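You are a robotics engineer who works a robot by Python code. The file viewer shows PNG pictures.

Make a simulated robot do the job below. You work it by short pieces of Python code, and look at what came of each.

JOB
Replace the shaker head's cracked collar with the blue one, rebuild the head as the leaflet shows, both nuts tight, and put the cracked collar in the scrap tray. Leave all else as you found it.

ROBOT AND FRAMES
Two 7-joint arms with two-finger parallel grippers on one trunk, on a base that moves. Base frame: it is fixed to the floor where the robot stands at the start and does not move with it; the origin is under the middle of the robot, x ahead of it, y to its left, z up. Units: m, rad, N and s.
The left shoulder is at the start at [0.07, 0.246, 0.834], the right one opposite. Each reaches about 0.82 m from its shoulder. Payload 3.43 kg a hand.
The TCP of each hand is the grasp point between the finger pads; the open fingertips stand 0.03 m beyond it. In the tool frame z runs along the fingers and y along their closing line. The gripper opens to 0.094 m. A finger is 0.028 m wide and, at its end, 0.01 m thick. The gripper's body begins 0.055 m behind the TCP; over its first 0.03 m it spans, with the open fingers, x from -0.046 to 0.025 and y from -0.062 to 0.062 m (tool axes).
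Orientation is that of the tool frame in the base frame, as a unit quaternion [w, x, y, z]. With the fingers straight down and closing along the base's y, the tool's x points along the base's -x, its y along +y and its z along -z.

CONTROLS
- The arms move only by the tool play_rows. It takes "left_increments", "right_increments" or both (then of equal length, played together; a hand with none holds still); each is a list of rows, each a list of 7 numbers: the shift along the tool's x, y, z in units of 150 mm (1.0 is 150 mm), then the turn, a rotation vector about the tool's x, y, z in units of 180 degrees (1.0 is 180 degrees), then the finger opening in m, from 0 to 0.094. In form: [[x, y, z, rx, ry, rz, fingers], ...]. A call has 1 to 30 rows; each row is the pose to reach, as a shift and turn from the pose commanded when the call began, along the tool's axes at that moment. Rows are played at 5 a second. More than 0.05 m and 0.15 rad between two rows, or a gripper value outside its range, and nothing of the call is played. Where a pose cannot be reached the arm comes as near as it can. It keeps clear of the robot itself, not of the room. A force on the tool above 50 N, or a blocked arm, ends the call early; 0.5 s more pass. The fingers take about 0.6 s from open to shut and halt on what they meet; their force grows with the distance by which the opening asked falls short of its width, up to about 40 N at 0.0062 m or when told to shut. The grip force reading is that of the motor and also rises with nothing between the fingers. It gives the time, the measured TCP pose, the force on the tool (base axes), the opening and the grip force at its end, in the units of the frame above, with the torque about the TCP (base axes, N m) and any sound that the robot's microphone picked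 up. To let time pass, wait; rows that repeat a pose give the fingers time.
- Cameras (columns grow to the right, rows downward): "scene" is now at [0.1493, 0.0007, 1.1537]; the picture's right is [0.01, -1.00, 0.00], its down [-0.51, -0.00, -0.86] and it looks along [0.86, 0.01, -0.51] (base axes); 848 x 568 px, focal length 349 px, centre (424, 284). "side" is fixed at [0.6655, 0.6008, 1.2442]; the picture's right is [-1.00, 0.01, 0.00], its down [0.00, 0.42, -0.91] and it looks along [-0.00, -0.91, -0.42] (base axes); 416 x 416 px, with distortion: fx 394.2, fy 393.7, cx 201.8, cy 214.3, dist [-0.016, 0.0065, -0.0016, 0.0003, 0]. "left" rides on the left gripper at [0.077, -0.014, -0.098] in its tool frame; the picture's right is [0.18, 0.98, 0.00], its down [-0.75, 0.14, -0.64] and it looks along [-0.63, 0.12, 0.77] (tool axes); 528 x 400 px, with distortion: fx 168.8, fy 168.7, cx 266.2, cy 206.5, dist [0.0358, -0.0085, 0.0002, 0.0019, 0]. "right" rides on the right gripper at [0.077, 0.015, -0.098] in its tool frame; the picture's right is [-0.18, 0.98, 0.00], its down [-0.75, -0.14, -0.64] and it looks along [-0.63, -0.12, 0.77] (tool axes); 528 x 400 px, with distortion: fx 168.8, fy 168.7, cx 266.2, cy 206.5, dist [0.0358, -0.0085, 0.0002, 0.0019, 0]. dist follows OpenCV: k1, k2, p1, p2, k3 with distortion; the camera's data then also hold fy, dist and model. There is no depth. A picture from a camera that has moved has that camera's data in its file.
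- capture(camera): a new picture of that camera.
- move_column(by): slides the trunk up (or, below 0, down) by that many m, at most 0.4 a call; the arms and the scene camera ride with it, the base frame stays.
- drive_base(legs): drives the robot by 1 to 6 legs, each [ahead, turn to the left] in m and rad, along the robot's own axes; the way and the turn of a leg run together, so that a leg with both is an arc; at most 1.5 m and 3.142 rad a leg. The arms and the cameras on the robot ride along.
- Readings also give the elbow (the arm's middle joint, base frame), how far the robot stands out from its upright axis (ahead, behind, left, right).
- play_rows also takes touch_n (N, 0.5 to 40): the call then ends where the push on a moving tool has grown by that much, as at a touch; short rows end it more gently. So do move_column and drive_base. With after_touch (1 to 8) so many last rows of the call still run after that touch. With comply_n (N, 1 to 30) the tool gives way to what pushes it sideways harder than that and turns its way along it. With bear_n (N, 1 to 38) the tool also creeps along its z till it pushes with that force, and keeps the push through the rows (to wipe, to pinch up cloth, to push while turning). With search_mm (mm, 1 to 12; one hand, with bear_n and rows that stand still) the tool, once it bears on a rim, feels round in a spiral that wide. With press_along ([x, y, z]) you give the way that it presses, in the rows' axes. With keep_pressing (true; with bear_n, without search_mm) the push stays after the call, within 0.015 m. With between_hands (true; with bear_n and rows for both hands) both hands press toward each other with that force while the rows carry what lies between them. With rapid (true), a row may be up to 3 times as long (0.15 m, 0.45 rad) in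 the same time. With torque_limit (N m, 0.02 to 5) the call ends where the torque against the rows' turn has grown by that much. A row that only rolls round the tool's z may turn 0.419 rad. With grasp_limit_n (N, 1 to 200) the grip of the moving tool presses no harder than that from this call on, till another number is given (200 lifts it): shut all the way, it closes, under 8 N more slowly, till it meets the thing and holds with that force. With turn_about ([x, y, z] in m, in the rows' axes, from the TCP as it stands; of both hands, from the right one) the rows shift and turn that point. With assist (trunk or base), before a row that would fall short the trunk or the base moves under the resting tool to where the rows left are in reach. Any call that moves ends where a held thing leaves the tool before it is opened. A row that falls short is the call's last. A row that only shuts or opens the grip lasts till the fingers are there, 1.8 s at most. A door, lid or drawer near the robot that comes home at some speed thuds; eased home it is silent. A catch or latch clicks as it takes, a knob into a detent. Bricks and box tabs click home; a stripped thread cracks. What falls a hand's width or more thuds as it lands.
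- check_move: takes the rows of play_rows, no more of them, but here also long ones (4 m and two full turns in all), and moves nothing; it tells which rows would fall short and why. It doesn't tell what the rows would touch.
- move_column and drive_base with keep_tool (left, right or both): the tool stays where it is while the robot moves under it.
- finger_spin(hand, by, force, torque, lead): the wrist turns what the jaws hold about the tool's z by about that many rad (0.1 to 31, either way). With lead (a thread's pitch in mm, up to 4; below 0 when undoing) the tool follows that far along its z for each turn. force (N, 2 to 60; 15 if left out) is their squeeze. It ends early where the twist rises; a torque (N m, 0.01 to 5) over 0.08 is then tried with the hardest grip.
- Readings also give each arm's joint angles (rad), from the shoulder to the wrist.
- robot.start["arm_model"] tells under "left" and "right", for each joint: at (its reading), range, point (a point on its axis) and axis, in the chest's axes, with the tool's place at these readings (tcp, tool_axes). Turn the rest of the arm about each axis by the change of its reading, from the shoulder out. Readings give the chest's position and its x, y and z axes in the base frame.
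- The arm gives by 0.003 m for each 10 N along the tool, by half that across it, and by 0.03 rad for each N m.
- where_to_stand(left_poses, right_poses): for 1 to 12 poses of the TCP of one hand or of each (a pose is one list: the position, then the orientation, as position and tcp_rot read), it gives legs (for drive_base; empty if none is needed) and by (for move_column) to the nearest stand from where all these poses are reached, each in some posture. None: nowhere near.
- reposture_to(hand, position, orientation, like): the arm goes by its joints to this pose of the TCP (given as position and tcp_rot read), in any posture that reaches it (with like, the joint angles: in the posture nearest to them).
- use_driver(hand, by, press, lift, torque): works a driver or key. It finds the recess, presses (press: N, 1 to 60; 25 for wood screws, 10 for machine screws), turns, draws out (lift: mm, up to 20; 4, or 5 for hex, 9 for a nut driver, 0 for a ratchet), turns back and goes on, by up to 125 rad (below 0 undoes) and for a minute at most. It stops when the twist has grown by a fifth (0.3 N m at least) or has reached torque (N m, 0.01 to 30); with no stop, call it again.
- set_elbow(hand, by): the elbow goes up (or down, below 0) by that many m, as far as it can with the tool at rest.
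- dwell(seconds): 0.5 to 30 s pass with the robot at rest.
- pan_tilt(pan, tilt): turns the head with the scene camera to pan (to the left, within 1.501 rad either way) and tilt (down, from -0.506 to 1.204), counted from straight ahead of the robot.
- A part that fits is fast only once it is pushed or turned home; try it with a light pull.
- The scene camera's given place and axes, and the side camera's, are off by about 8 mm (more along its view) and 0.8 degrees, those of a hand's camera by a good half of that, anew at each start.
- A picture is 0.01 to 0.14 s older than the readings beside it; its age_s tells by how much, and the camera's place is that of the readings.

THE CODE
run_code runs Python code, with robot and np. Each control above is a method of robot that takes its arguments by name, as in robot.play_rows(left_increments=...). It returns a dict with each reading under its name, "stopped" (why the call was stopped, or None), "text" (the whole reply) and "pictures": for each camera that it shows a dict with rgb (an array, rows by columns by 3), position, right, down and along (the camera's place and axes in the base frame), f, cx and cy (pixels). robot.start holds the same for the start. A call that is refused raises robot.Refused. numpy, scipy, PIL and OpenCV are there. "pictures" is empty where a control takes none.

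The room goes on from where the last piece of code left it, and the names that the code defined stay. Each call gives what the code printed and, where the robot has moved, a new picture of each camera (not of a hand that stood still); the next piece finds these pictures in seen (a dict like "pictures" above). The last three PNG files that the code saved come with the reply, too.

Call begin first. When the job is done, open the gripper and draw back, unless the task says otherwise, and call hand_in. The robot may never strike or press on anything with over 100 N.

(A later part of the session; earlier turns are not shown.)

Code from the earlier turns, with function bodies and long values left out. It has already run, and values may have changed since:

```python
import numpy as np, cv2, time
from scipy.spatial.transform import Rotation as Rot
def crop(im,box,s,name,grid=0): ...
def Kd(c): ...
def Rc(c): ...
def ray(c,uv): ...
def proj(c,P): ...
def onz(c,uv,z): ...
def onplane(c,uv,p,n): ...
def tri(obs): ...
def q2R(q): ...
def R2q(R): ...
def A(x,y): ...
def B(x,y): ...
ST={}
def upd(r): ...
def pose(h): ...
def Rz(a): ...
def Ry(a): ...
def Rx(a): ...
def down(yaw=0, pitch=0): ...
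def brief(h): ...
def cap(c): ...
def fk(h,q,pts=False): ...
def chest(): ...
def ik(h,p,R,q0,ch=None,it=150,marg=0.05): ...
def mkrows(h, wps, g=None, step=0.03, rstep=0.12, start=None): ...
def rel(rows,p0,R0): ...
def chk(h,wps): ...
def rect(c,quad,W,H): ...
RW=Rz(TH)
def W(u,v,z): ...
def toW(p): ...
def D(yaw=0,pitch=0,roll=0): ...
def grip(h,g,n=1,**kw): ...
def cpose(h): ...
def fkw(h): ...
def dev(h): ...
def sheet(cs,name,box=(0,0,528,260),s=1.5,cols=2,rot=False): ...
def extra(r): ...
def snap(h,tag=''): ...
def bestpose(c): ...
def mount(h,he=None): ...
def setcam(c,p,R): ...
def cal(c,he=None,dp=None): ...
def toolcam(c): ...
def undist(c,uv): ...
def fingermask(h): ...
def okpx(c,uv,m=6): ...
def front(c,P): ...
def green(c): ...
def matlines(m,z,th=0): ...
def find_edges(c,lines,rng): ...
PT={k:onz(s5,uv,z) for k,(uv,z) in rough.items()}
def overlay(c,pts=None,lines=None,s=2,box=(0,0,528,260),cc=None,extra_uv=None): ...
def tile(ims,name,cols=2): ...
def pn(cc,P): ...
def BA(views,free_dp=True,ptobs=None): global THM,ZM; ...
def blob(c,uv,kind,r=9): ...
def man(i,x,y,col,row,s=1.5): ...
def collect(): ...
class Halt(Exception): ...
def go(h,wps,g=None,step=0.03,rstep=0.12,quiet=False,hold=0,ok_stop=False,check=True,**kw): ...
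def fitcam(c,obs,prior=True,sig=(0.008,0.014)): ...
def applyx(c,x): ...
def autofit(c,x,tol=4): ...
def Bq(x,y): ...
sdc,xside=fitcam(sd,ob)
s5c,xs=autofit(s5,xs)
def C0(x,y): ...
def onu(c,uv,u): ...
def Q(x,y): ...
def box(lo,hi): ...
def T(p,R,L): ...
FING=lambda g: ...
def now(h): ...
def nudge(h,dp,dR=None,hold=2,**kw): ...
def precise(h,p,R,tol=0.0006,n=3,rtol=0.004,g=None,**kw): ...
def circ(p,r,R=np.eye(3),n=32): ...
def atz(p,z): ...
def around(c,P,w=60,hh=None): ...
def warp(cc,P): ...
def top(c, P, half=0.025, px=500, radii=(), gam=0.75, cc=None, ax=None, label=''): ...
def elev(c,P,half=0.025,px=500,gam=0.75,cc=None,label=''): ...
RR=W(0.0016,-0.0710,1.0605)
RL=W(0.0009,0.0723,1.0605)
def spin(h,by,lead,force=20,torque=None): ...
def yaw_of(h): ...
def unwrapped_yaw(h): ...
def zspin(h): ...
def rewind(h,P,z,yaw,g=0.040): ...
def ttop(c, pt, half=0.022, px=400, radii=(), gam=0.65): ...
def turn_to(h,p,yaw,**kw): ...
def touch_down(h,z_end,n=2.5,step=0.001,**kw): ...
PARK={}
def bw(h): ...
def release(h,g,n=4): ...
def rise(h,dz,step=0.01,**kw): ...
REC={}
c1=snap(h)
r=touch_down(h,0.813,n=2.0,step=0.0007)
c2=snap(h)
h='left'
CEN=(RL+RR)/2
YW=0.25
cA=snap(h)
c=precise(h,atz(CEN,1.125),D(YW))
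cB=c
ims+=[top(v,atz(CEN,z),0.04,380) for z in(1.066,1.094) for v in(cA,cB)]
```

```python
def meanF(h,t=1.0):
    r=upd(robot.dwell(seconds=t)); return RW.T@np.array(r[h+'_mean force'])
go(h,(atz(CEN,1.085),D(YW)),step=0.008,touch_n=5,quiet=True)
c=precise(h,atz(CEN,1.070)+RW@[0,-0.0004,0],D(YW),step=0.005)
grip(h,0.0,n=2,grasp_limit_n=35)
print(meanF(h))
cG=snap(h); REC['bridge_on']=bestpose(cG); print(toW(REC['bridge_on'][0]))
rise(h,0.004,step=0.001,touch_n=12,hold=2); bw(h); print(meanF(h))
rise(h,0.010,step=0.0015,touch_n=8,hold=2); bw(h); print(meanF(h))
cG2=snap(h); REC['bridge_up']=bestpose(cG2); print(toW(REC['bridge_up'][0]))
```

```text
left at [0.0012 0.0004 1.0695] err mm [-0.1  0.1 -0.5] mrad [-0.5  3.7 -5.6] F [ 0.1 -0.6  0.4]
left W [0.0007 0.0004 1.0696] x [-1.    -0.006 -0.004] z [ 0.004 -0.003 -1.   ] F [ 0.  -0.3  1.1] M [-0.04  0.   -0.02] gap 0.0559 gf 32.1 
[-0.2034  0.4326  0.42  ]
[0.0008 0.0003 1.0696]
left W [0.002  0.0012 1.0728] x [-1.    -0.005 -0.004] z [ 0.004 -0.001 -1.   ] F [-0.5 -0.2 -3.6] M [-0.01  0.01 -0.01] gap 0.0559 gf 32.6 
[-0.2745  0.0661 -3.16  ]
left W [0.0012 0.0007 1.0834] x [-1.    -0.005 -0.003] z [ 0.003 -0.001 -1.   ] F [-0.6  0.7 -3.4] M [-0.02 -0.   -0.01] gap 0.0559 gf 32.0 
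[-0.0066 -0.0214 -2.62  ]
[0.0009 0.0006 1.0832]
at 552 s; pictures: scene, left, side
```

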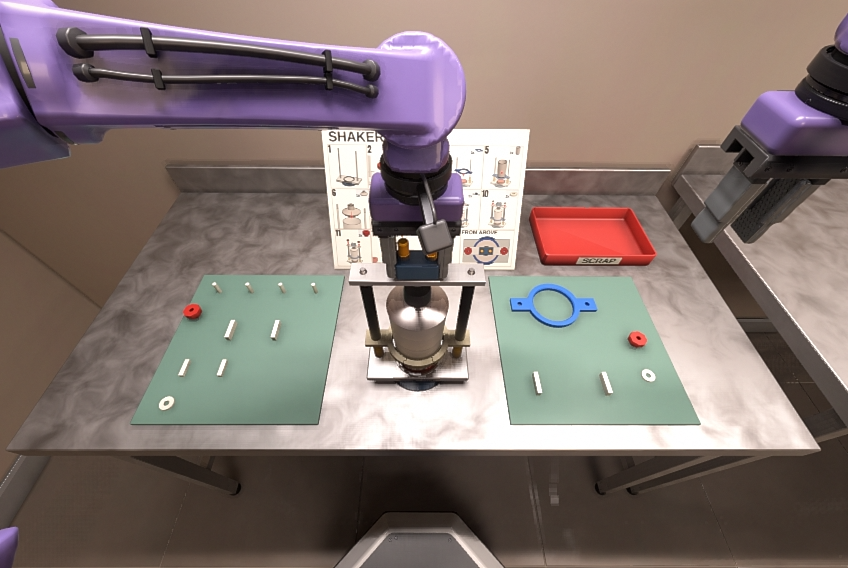

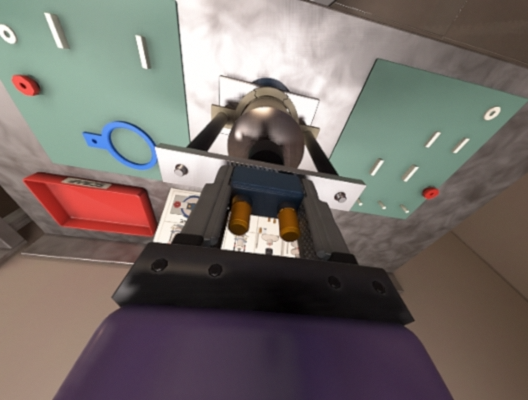

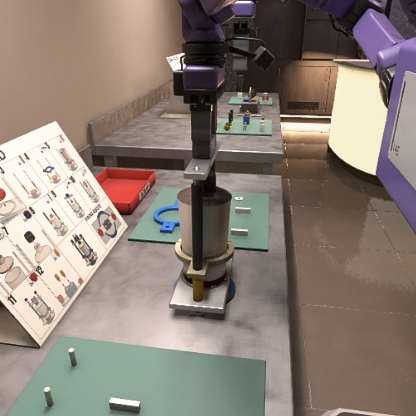

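```python
rise(h,0.008,step=0.0015,touch_n=8,hold=2); bw(h); cG3=snap(h)
rise(h,0.012,step=0.0015,touch_n=8,hold=2); bw(h); cG4=snap(h)
rise(h,0.05,step=0.008,touch_n=8,hold=2); bw(h); cG5=snap(h)
BRIDGE_REF=cG5
def sidecam():
    c=snap('side'); return setcam(c,sdc['position'],Rc(sdc))
def scenecam():
    c=snap('scene'); return applyx(c,xs)
cS=sidecam(); cR=snap('right')
zb=1.0696-1.0365
ims=[ttop(v,(0,y,zb),0.016,380,(0.005,)) for y in(0.0716,-0.0716) for v in(cG,cG3,cG4,cG5)]
ims+=[crop(cS,(170,90,250,200),3.4,None),crop(cR,(400,60,528,190),2.9,None)]
tile(ims,'a.png',4)
```

```text
left W [0.001  0.0001 1.0926] x [-1.    -0.006 -0.003] z [ 0.003 -0.002 -1.   ] F [-0.5  0.3 -2.4] M [ 0.    0.   -0.01] gap 0.0559 gf 32.1 
left W [0.001  0.0002 1.1039] x [-1.    -0.006 -0.004] z [ 0.004 -0.002 -1.   ] F [-0.8  0.1 -2.3] M [-0.03  0.04  0.01] gap 0.0559 gf 32.0 
left W [ 0.0007 -0.001   1.154 ] x [-1.    -0.005 -0.004] z [ 0.004 -0.001 -1.   ] F [-0.4 -0.2 -1.6] M [ 0.03 -0.    0.  ] gap 0.0559 gf 32.8
at 558 s; pictures: scene, left, side, a.png
```

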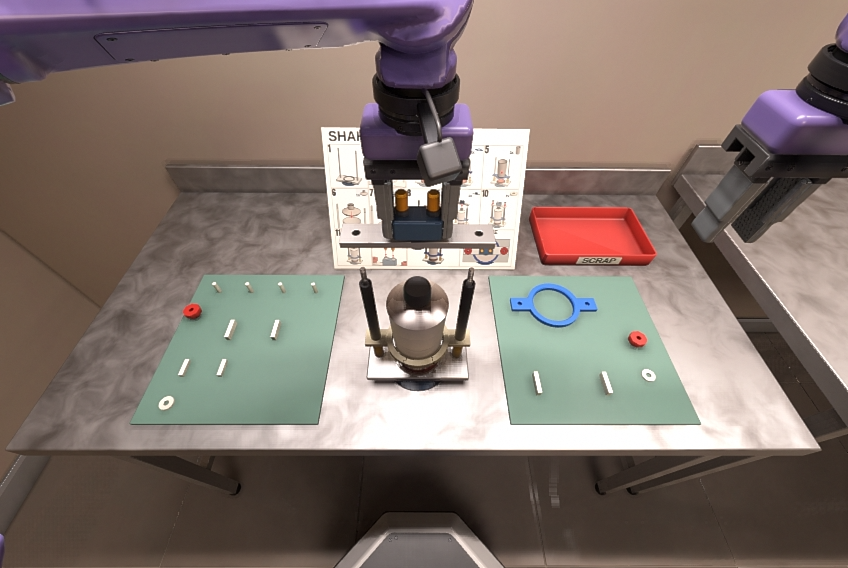

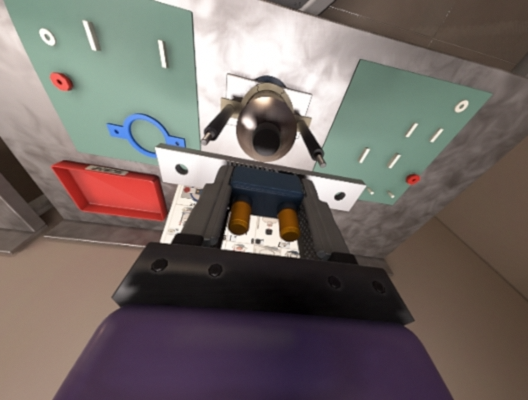

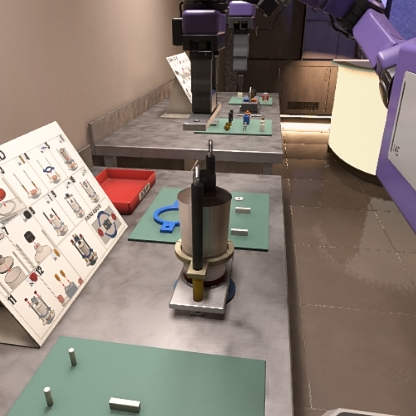

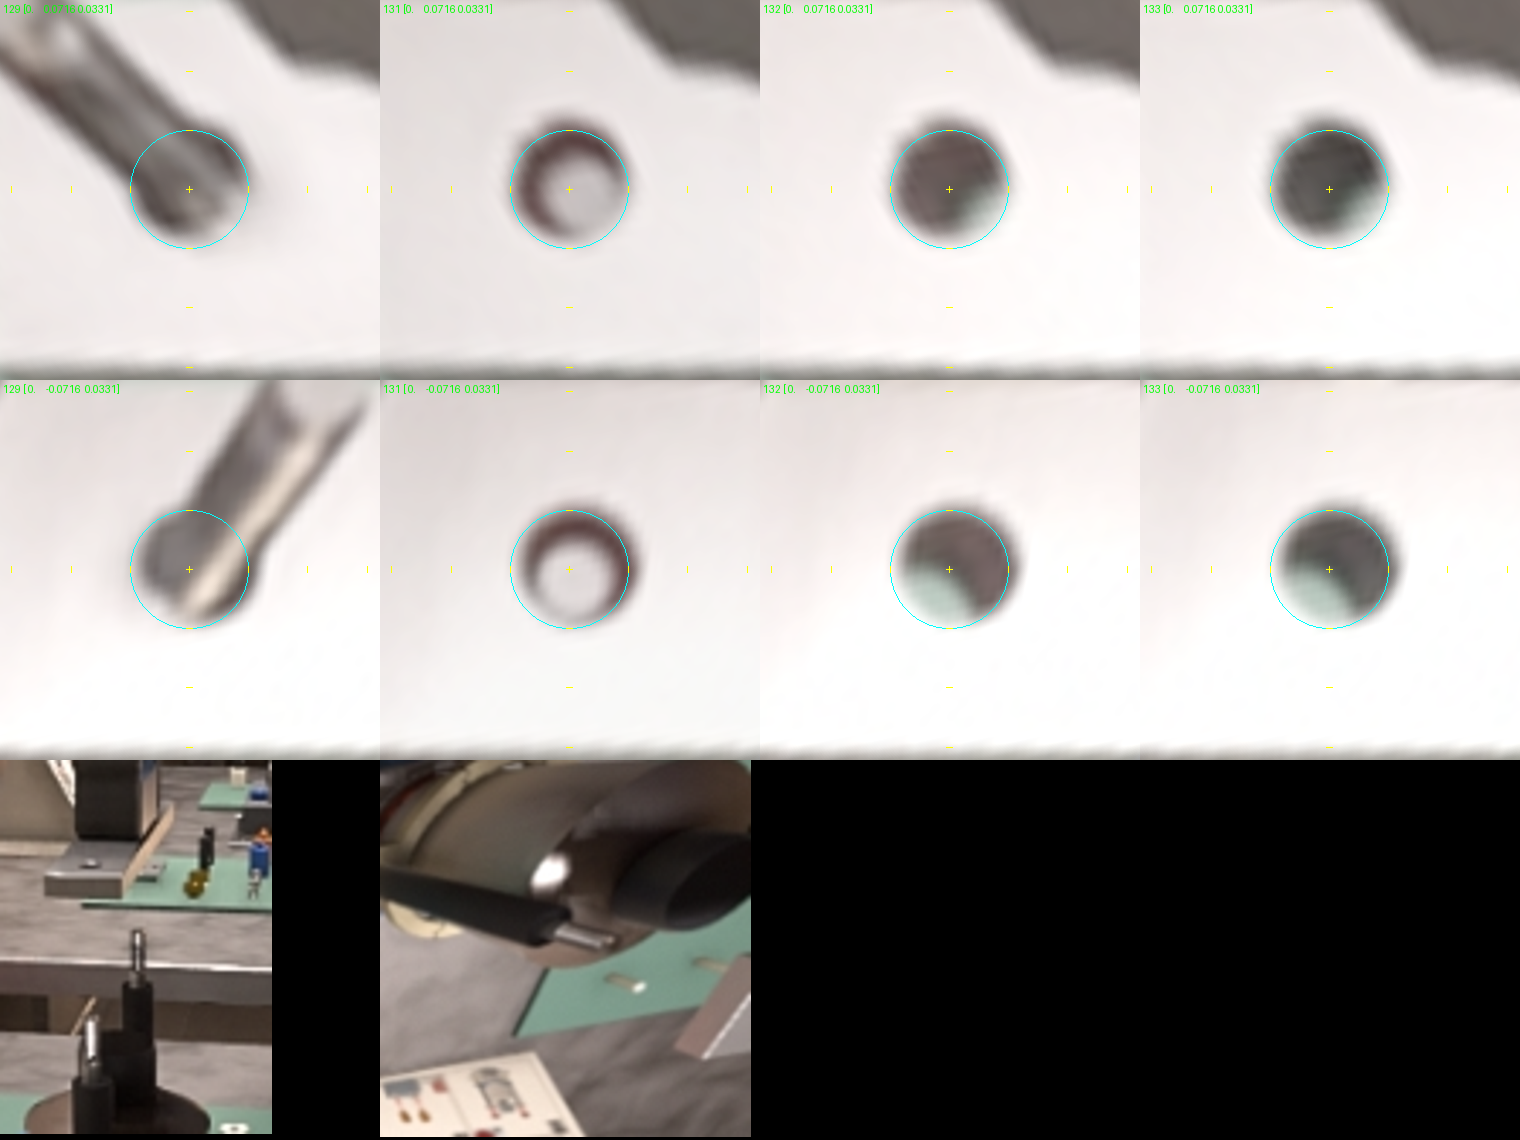

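```python
PARK['bridge']=W(0.0597,0.330,0.803)
go(h,[(W(0.03,0.28,1.15),D(YW)),(atz(PARK['bridge'],1.05),D(YW)),(atz(PARK['bridge'],0.88),D(YW))],quiet=True,step=0.02)
c=precise(h,atz(PARK['bridge'],0.853),D(YW),step=0.008)
r=touch_down(h,0.835,n=3.5,step=0.0008); print(meanF(h))
assert r['stopped']
c=snap(h); REC['bridge']=bestpose(c); print(toW(REC['bridge'][0]))
```

```text
left at [0.0594 0.3304 0.8535] err mm [-0.3  0.4  0.5] mrad [ 3.3 -1.   0.7] F [ 0.9 -0.5 -3. ]
   >> stopped in row 13 (left hand): the force on the tool changed by as much as was asked; the commanded pose now lies on the row's line, as far along as the tool got
left W [0.0595 0.3308 0.8463] x [-1.    -0.006 -0.001] z [ 0.001 -0.003 -1.   ] F [ 0.   0.5 -1.7] M [-0.01 -0.    0.02] gap 0.0559 gf 32.0 | STOP
[ 0.1938 -0.1301 -2.11  ]
[0.0584 0.3305 0.8464]
at 573 s; pictures: scene, left, side
```

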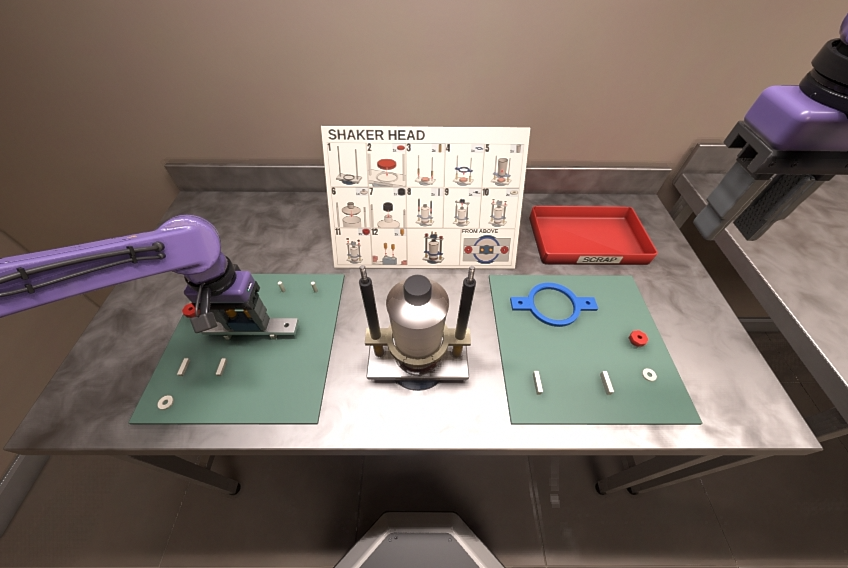

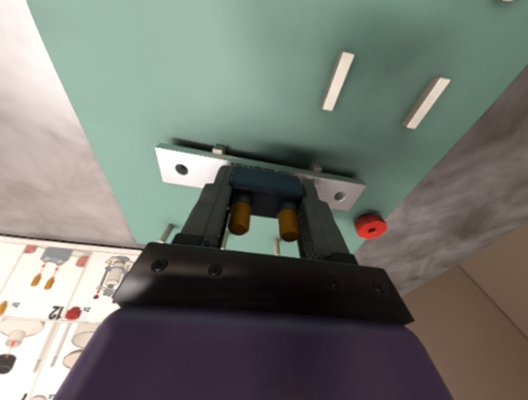

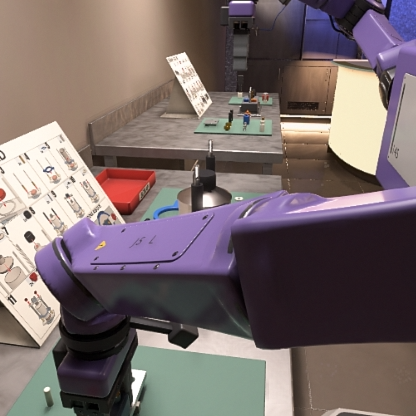

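```python
nudge(h,[0,0,-0.0008]); print(meanF(h))
c=snap(h); REC['bridge']=bestpose(c); print(toW(REC['bridge'][0]))
release(h,0.068); c1=snap(h)
rise(h,0.075,step=0.01); 
go(h,[(W(0.04,0.3,1.12),D(0)),(atz(RL,1.13),D(0))],g=0.03,quiet=True)
c=precise(h,atz(RL,1.10),D(0))
cS=sidecam(); cs_=scenecam()
tile([ttop(c1,(0,0.0716,zb),0.016,400,(0.005,)),ttop(c1,(0,-0.0716,zb),0.016,400,(0.005,)),top(c,atz(RL,1.028),0.02,400,(0.004,0.008)),top(c,atz(RR,1.028),0.02,400,(0.004,0.008)),top(c,atz(CEN,1.024),0.03,400,(0.019,)),top(c,atz(CEN,0.976),0.06,400,(0.046,)),elev(cS,atz(RL,1.03),0.04,400,cc=cS),elev(cS,atz(CEN,1.0),0.06,400,cc=cS)],'a.png',4)
```

```text
[-0.0349 -0.3403 -2.36  ]
[0.0585 0.3306 0.8464]
left W [0.0599 0.331  0.8466] x [-1.    -0.007 -0.001] z [ 0.001 -0.004 -1.   ] F [0.2 0.1 1. ] M [0.07 0.03 0.01] gap 0.068 gf 0.1 
left at [0.0009 0.0715 1.1   ] err mm [-0.  -0.8 -0. ] mrad [ 0.8 -1.6  1.7] F [-0.2 -0.8 -0.3]
at 584 s; pictures: scene, left, side, a.png
```

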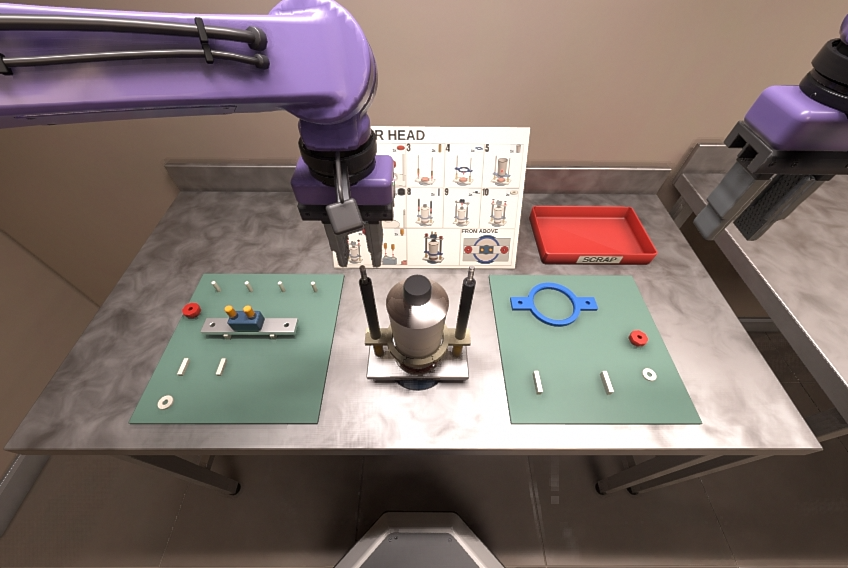

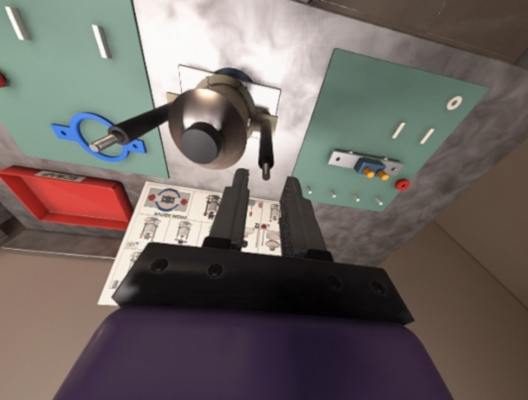

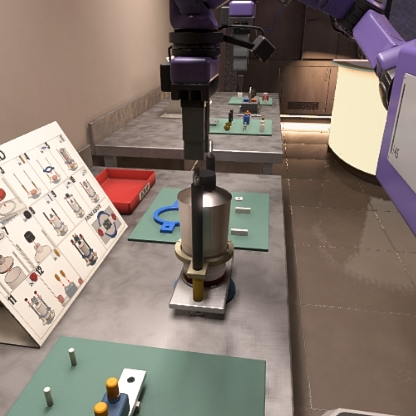

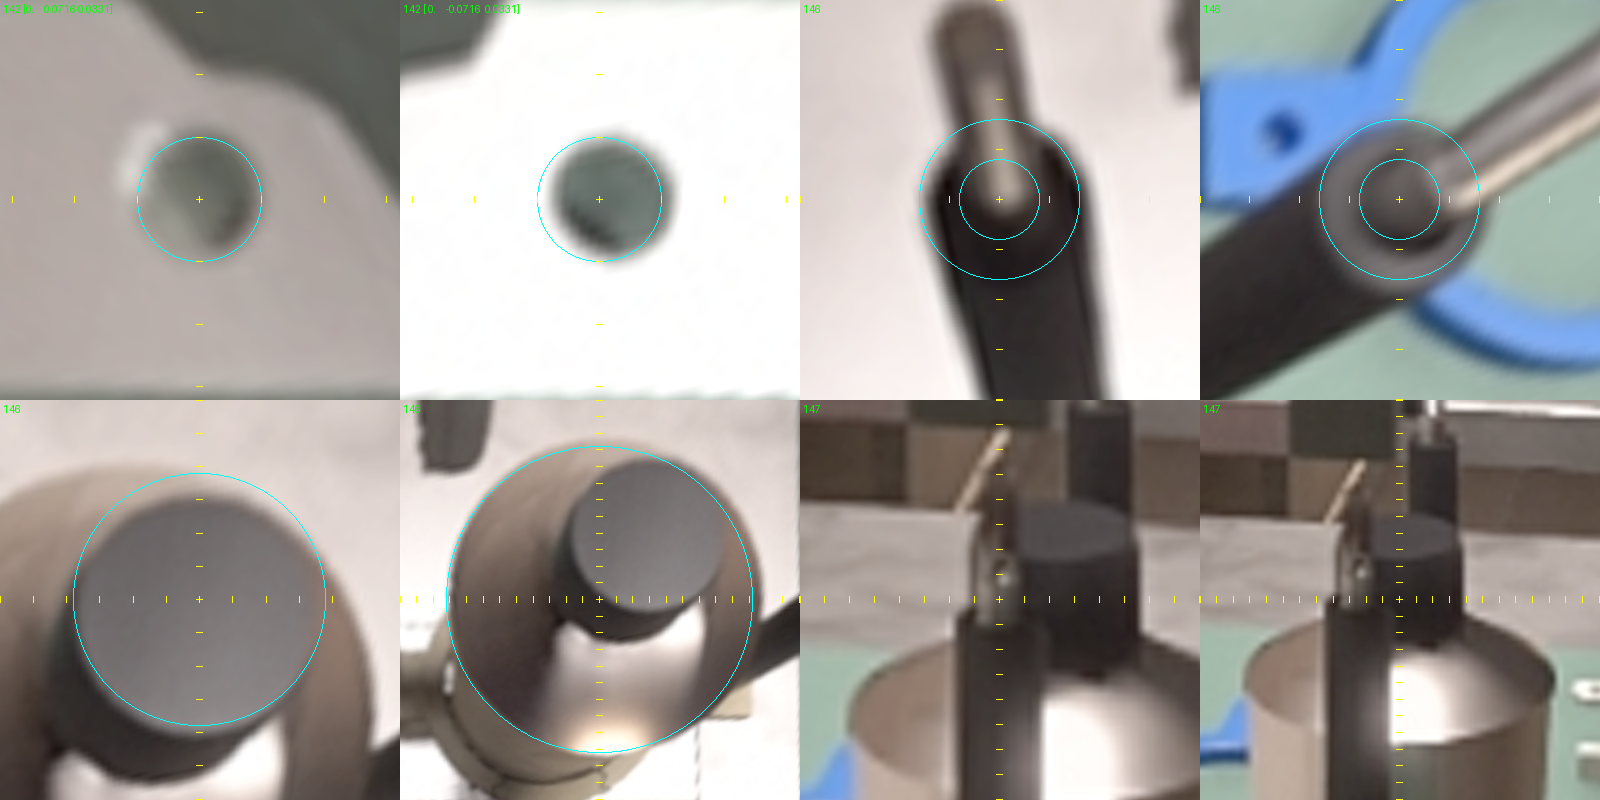

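```python
def slide(h,P,z_end,R,dz=0.03,step=0.004,n=8,corr=0.7,verbose=True):
    # move along a vertical line through P, re-centring between segments
    while True:
        p,Rm=cpose(h); pm,_=now(h); rem=z_end-pm[2]
        if abs(rem)<0.0015: break
        e=np.array(P)-pm; e[2]=0; e=np.clip(e*corr,-0.001,0.001)
        d=np.clip(rem,-dz,dz)
        r=go(h,(p+e+[0,0,d],R),step=step,touch_n=n,quiet=True,hold=1,check=False,ok_stop=True)
        if verbose or r['stopped']: bw(h)
        if r['stopped']: return False
        if abs(rem)<=dz: break
    return True
go(h,(atz(RL,1.03),D(0)),g=0.026,step=0.008,touch_n=4,quiet=True)
c=precise(h,atz(RL,1.016),D(0),step=0.005)
grip(h,0.0,n=2,grasp_limit_n=25)
cG=snap(h); REC['slvL_on']=bestpose(cG); print(toW(REC['slvL_on'][0]))
print(chk(h,[(atz(RL,1.23),D(0))]))
ok=slide(h,RL,1.19,D(0)); cG2=snap(h)
```

```text
left at [0.0014 0.0722 1.0166] err mm [ 0.5 -0.1  0.6] mrad [ 1.9  7.8 -6.3] F [0.2 0.  0.3]
left W [0.0013 0.0721 1.0166] x [-1.     0.007  0.009] z [-0.009  0.003 -1.   ] F [-0.2  0.2  0.6] M [0.   0.06 0.01] gap 0.0173 gf 23.4 
[0.0014 0.0722 1.0165]
every row is in reach
left W [0.001  0.0718 1.0457] x [-1.     0.006  0.001] z [-0.001  0.001 -1.   ] F [ 0.6  1.2 -1.8] M [ 0.   -0.01  0.  ] gap 0.0173 gf 23.6 
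left W [0.0002 0.0723 1.0767] x [-1.     0.006  0.001] z [-0.001  0.001 -1.   ] F [1.2 1.  0.3] M [ 0.03 -0.01  0.02] gap 0.0173 gf 23.0 
left W [0.0008 0.0719 1.1071] x [-1.     0.006  0.001] z [-0.001  0.002 -1.   ] F [-0.6  0.5 -1.3] M [-0.01 -0.   -0.03] gap 0.0173 gf 23.7 
left W [0.0008 0.0727 1.136 ] x [-1.     0.008  0.002] z [-0.002  0.002 -1.   ] F [ 0.   0.3 -0.9] M [0. 0. 0.] gap 0.0173 gf 23.2 
left W [0.0015 0.0714 1.1667] x [-1.     0.007  0.001] z [-0.001  0.004 -1.   ] F [-0.4  0.2 -0.6] M [ 0.11  0.09 -0.05] gap 0.0173 gf 23.0 
left W [0.0008 0.0729 1.1892] x [-1.     0.007 -0.   ] z [ 0.     0.001 -1.   ] F [-0.1 -0.4 -0.1] M [-0.02 -0.02  0.02] gap 0.0173 gf 23.0
at 604 s; pictures: scene, left, side
```

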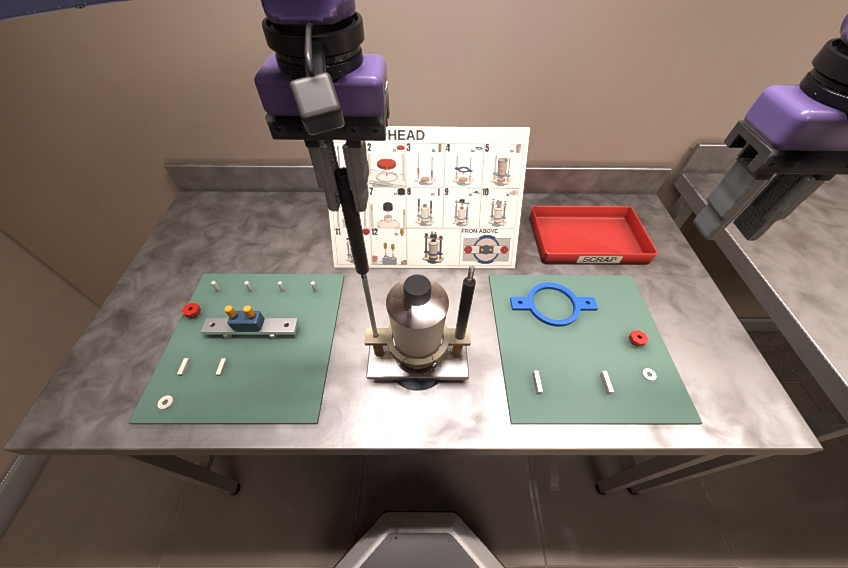

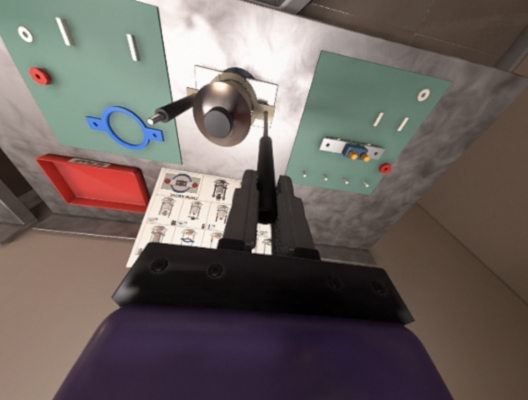

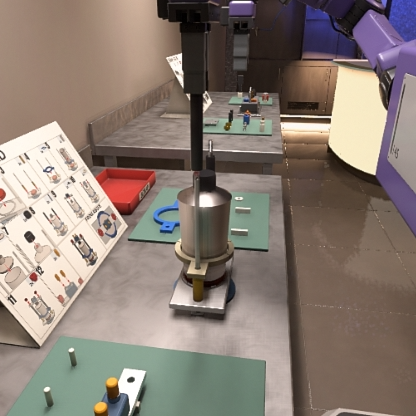

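```python
ok=slide(h,RL,1.212,D(0)); cG3=snap(h); cS=sidecam(); cs_=scenecam()
ZS=0.1395
pm,Rm=bestpose(cG3); tip=pm+Rm@[0,0,ZS]; print(toW(tip))
ims=[ttop(cG2,(0,0,ZS),0.02,400,(0.0085,)),ttop(cG3,(0,0,ZS),0.02,400,(0.0085,)),elev(cS,tip,0.025,400,cc=cS),elev(cs_,tip,0.025,400,cc=cs_)]
def precise_pt(h,pt,P,R,tol=0.0005,n=4,**kw):
    pt=np.array(pt,float); go(h,(P-R@pt,R),hold=2,quiet=True,**kw)
    for i in range(n+1):
        c=snap(h); c['bp']=bestpose(c); pm,Rm=c['bp']; e=P-(pm+Rm@pt); ew=RW.T@e
        if i==n or (np.abs(ew[:2]).max()<tol and abs(ew[2])<0.0012): break
        nudge(h,e*0.7)
    print(h,'pt at',toW(pm+Rm@pt),'err mm',(-ew*1000).round(1),'mrad',(RW.T@Rot.from_matrix(Rm@R.T).as_rotvec()*1000).round(1),'F',(RW.T@np.array(ST[h+'_ft_force'])).round(1))
    return c
PG=PT['peg3']
go(h,[(W(0.02,0.2,1.22),D(0)),(atz(PG,1.10),D(0)),(atz(PG,0.99),D(0))],quiet=True,step=0.02)
c=precise_pt(h,(0,0,ZS),atz(PG,0.825),D(0),step=0.008)
cs_=scenecam()
ims+=[ttop(c,(0,0,ZS),0.02,400,(0.0085,)),top(c,PT['peg2'],0.02,400,(0.0035,)),top(c,PT['peg4'],0.02,400,(0.0035,)),elev(cs_,atz(PG,0.82),0.03,400,cc=cs_)]
tile(ims,'a.png',4)
```

```text
left W [0.0024 0.0716 1.2142] x [-1.     0.007  0.   ] z [-0.     0.002 -1.   ] F [ 0.2 -0.7 -0.3] M [ 0.03 -0.02 -0.01] gap 0.0173 gf 23.7 
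[0.0023 0.0715 1.0746]
left pt at [0.1595 0.3655 0.8251] err mm [-0.8  0.1  0.1] mrad [ 1.1 -0.4 -6.8] F [-0.2 -1.  -0.8]
at 615 s; pictures: scene, left, side, a.png
```

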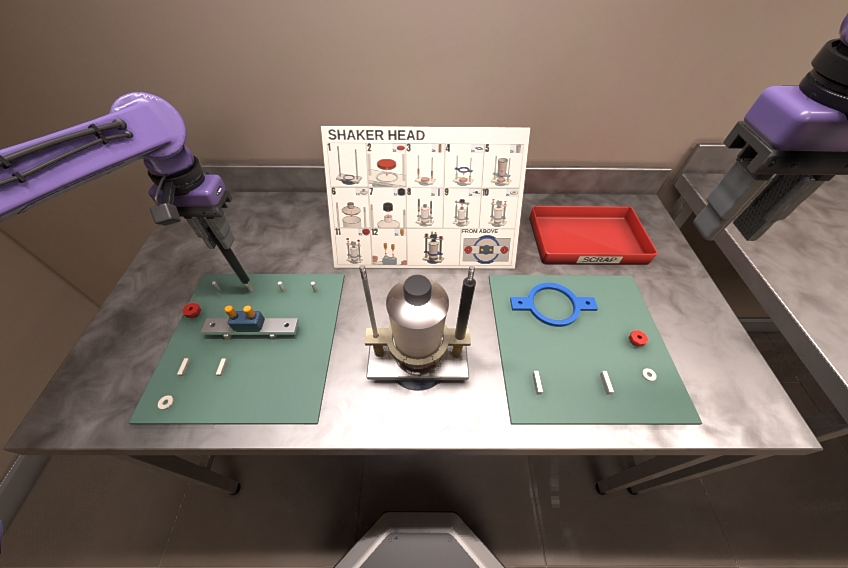

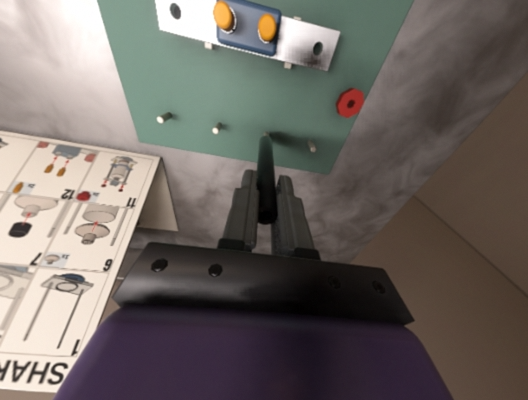

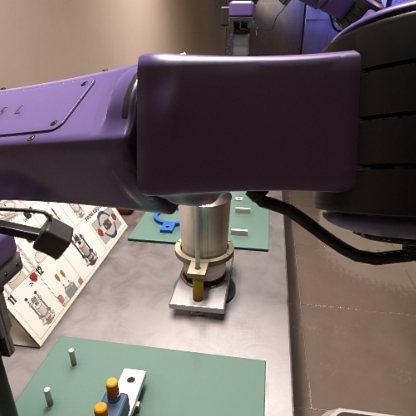

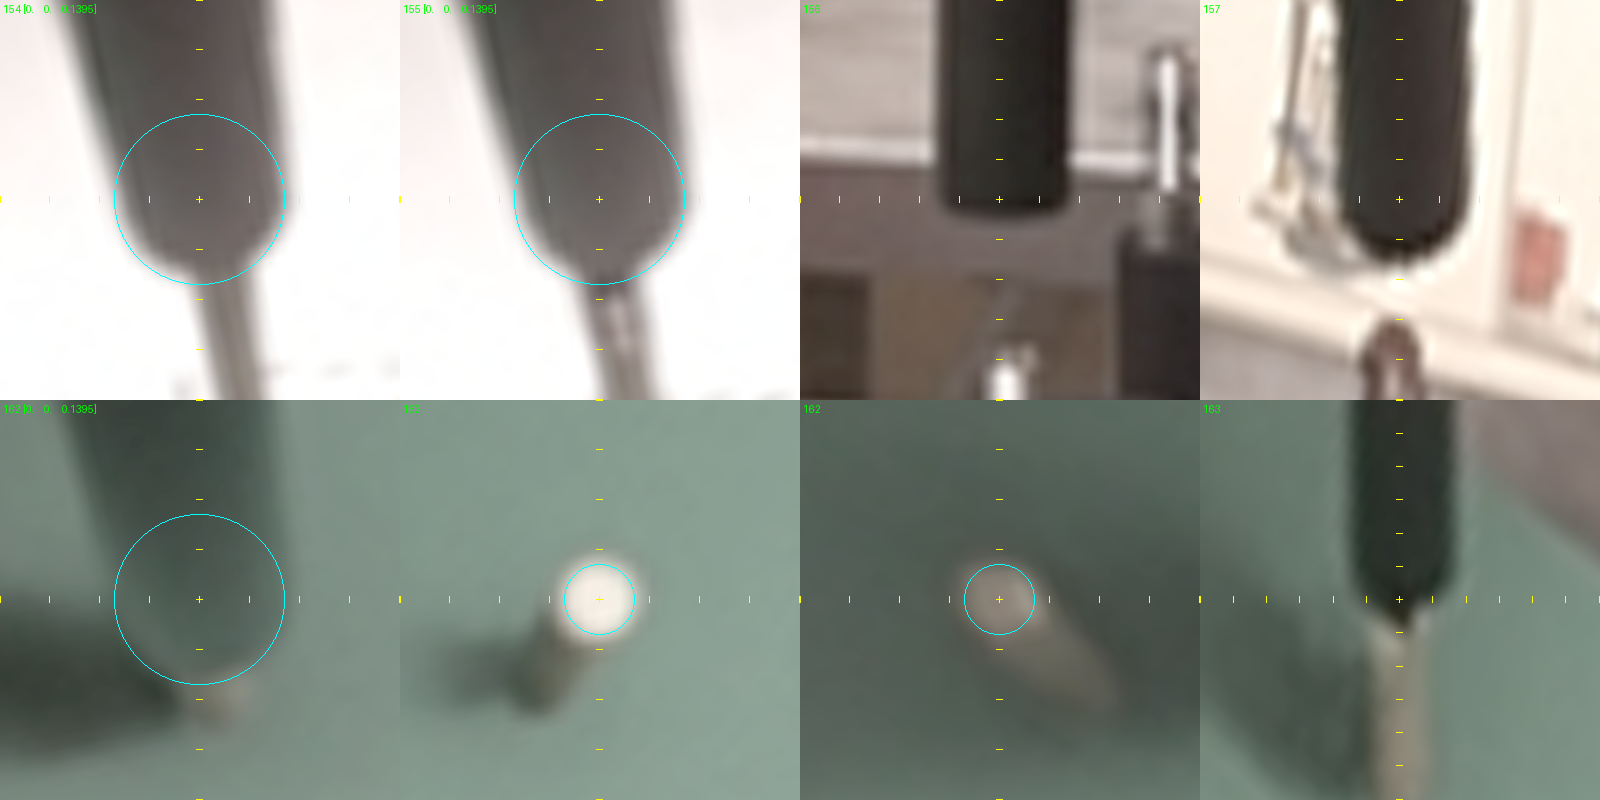

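```python
r=touch_down(h,0.810+ZS,n=2.5,step=0.001)
if not r['stopped']:
    r=touch_down(h,0.784+ZS,n=3.5,step=0.001)
c=snap(h); print(toW(bestpose(c)[0]), meanF(h))
```

```text
left W [0.1586 0.3655 0.9488] x [-1.     0.007 -0.001] z [ 0.001  0.002 -1.   ] F [ 0.4 -0.1  0.1] M [ 0.   -0.09 -0.01] gap 0.0173 gf 23.5 
   >> stopped in row 26 (left hand): the force on the tool changed by as much as was asked; the commanded pose now lies on the row's line, as far along as the tool got
left W [0.1604 0.3658 0.9272] x [-1.     0.007  0.002] z [-0.002  0.001 -1.   ] F [ 0.1  0.2 -0.1] M [ 0.03 -0.01  0.01] gap 0.0173 gf 23.5 | STOP
[0.1601 0.3657 0.9276] [0.1464 0.0344 0.4   ]
at 626 s; pictures: scene, left, side
```

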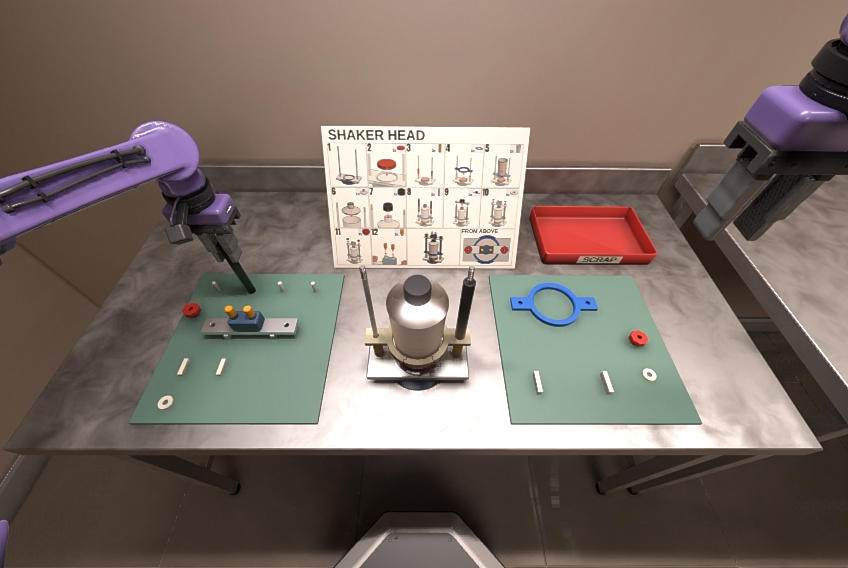

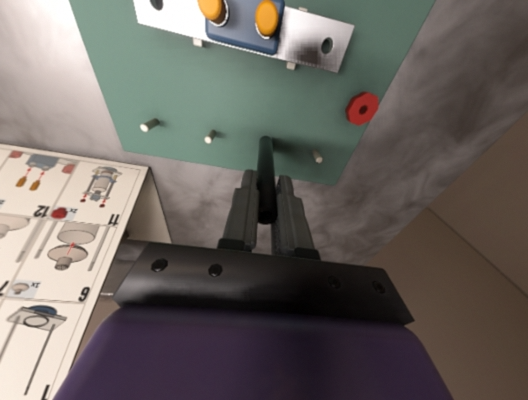

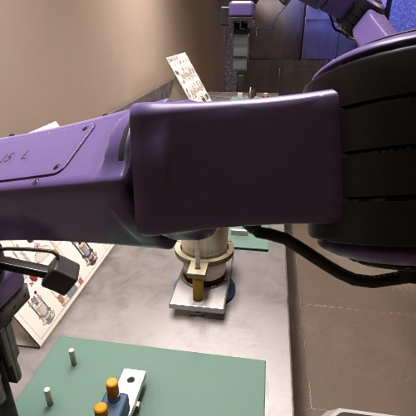

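```python
REC['slvL']=bestpose(c)
release(h,0.028)
rise(h,0.07,step=0.01); c=snap(h)
ims=[top(c,atz(PG,0.94),0.02,400,(0.005,0.0085))]
go(h,[(W(0.08,0.3,1.14),D(0)),(W(0.0,0.1,1.15),D(0)),(atz(RR,1.14),D(0))],g=0.026,quiet=True)
c=precise(h,atz(RR,1.10),D(0))
ims+=[top(c,atz(RR,1.0275),0.02,400,(0.005,0.0085))]
go(h,(atz(RR,1.03),D(0)),g=0.026,step=0.008,touch_n=4,quiet=True)
c=precise(h,atz(RR,1.016),D(0),step=0.005)
grip(h,0.0,n=2,grasp_limit_n=25)
cG=snap(h); REC['slvR_on']=bestpose(cG); print(toW(REC['slvR_on'][0]))
print(chk(h,[(atz(RR,1.23),D(0))]))
ok=slide(h,RR,1.212,D(0)); cG2=snap(h)
ims+=[ttop(cG2,(0,0,ZS),0.02,400,(0.0085,))]
tile(ims,'a.png',3)
```

```text
left W [0.1603 0.3654 0.9274] x [-1.     0.007 -0.003] z [ 0.004  0.002 -1.   ] F [0.2 1.2 0. ] M [-0.01  0.02  0.03] gap 0.0284 gf 0.0 
left at [ 0.001  -0.0713  1.0996] err mm [-0.6 -0.3 -0.4] mrad [0.2 2.3 1.7] F [-0.5 -0.7 -0.1]
left at [ 0.0016 -0.0709  1.0171] err mm [0.  0.1 1.1] mrad [0.1 2.1 2.5] F [ 0.7 -0.9  0.5]
left W [ 0.0019 -0.0717  1.0167] x [-1.    -0.003  0.004] z [-0.004 -0.001 -1.   ] F [-0.8  0.4  0.6] M [ 0.02 -0.01  0.  ] gap 0.0177 gf 22.7 
[ 0.0019 -0.0713  1.0169]
every row is in reach
left W [ 0.0023 -0.0706  1.0477] x [-1.    -0.001  0.004] z [-0.004 -0.    -1.   ] F [-0.3  0.9 -0.8] M [-0.03  0.02  0.  ] gap 0.0177 gf 22.6 
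left W [ 0.0035 -0.0716  1.0757] x [-1.    -0.003  0.006] z [-0.006 -0.    -1.   ] F [-2.1  1.3 -1.2] M [ 0.01  0.1  -0.02] gap 0.0177 gf 22.4 
left W [ 0.001  -0.0696  1.1066] x [-1.    -0.002  0.002] z [-0.002 -0.001 -1.   ] F [-0.3 -0.8 -0.6] M [-0.12 -0.02  0.02] gap 0.0177 gf 22.9 
left W [ 0.0017 -0.071   1.137 ] x [-1.    -0.002  0.001] z [-0.001  0.001 -1.   ] F [-0.5 -0.7  0.3] M [-0.01 -0.02 -0.01] gap 0.0177 gf 22.3 
left W [ 0.0013 -0.0705  1.1671] x [-1.    -0.002  0.001] z [-0.001  0.001 -1.   ] F [-0.3  0.4 -0.6] M [ 0.01 -0.01 -0.04] gap 0.0177 gf 22.7 
left W [ 0.0027 -0.0716  1.1965] x [-1.    -0.001  0.001] z [-0.001  0.002 -1.   ] F [ 0.2 -0.2 -0.2] M [0.01 0.   0.02] gap 0.0177 gf 22.5 
left W [ 0.0013 -0.0718  1.2117] x [-1.    -0.002  0.001] z [-0.001  0.    -1.   ] F [ 0.2  0.1 -1.4] M [-0.02 -0.    0.01] gap 0.0177 gf 22.8
at 658 s; pictures: scene, left, side, a.png
```

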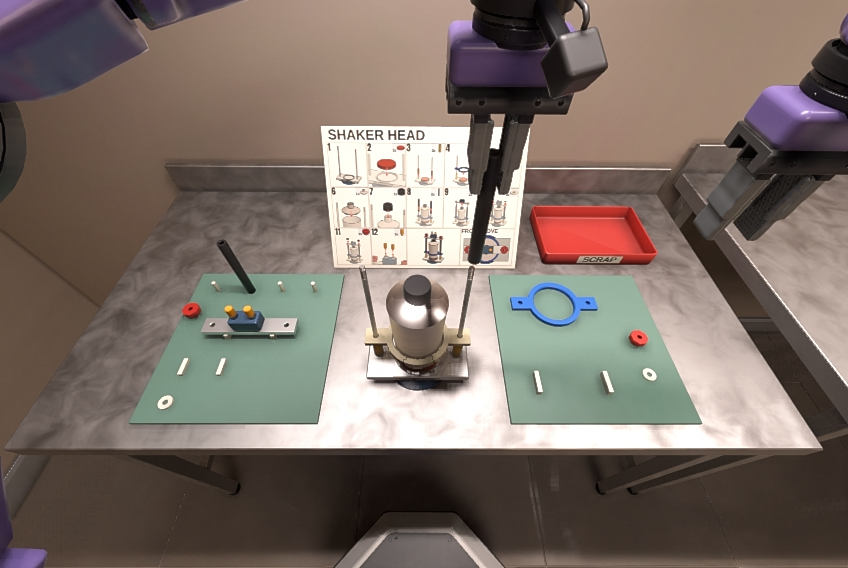

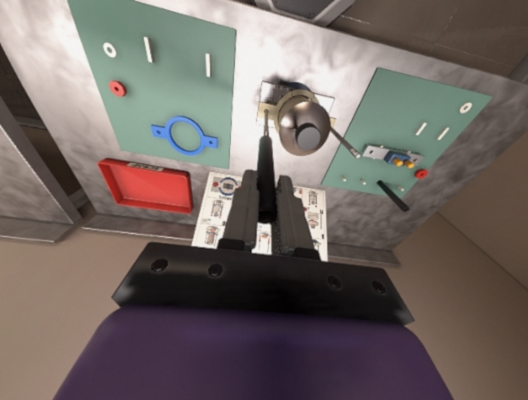

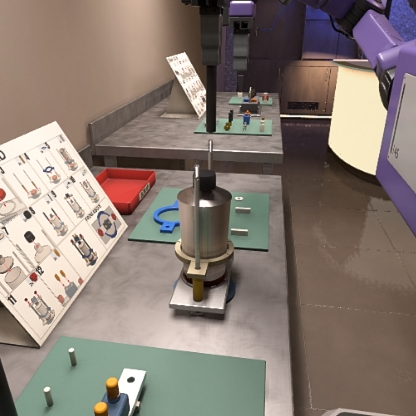

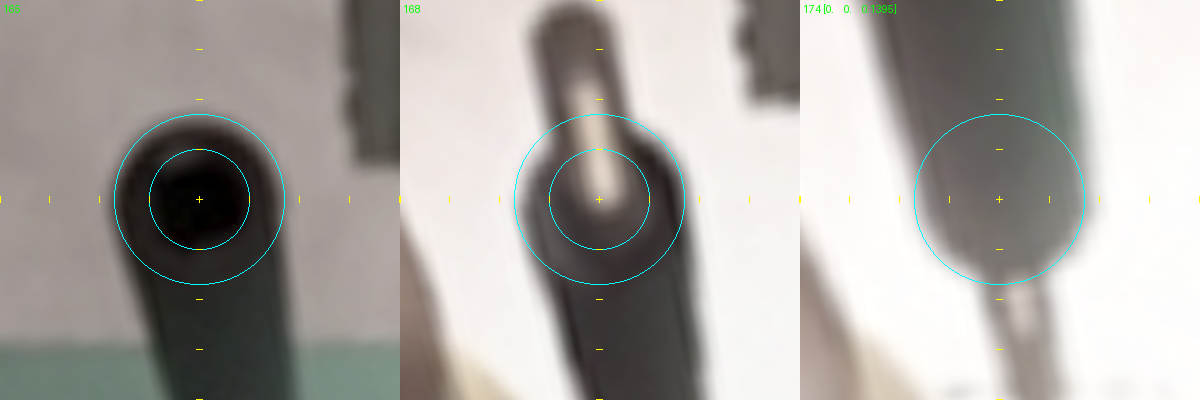

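```python
PG=PT['peg2']; TIP=(-0.0004,-0.0005,ZS)
go(h,[(atz(RR,1.23),D(0)),(W(0.02,0.2,1.23),D(0)),(atz(PG,1.12),D(0)),(atz(PG,0.99),D(0))],quiet=True,step=0.02)
c=precise_pt(h,TIP,atz(PG,0.825),D(0),step=0.008)
r=touch_down(h,0.810+ZS,n=2.5,step=0.001)
assert not r['stopped']
r=touch_down(h,0.784+ZS,n=3.5,step=0.001)
c=snap(h); REC['slvR']=bestpose(c); print(toW(bestpose(c)[0]), meanF(h))
assert r['stopped'] and REC['slvR'][0][2]<0.931
release(h,0.028)
rise(h,0.07,step=0.01); c=snap(h)
ims=[top(c,atz(PG,0.939),0.02,400,(0.005,0.0085))]
go(h,[(W(0.08,0.26,1.14),D(0)),(W(0.0,0.1,1.15),D(0)),(atz(CEN,1.14),D(0))],g=0.05,quiet=True,hold=2); cA=snap(h)
c=precise(h,atz(CEN,1.075),D(0))
ims+=[top(v,atz(CEN,1.022),0.03,400,(0.0185,)) for v in (cA,c)]+[top(v,atz(CEN,0.977),0.06,400,(0.046,)) for v in (cA,c)]
tile(ims,'a.png',3)
```

```text
left pt at [0.1602 0.295  0.8246] err mm [-0.3 -0.4 -0.4] mrad [1.1 1.6 2.7] F [ 0.1 -0.2 -0.7]
left W [0.1598 0.2959 0.9507] x [-1.    -0.002 -0.001] z [ 0.001  0.001 -1.   ] F [0.8 0.3 0.3] M [ 0.06 -0.1   0.  ] gap 0.0177 gf 22.4 
   >> stopped in row 24 (left hand): the force on the tool changed by as much as was asked; the commanded pose now lies on the row's line, as far along as the tool got
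left W [0.1599 0.2948 0.9296] x [-1.    -0.001 -0.001] z [ 0.001  0.002 -1.   ] F [0.4 0.3 0.4] M [ 0.08 -0.07  0.  ] gap 0.0177 gf 23.2 | STOP
[0.1599 0.2949 0.9295] [1.4013 0.5361 0.43  ]
left W [0.1592 0.2955 0.9289] x [-1.    -0.006  0.006] z [-0.006  0.002 -1.   ] F [-0.3 -0.2 -0.3] M [ 0.01  0.   -0.03] gap 0.0285 gf 0.1 
left at [0.0013 0.0002 1.0755] err mm [ 0.1 -0.4  0.5] mrad [-1.7 -0.9 -4.8] F [0.2 0.1 0.9]
at 687 s; pictures: scene, left, side, a.png
```

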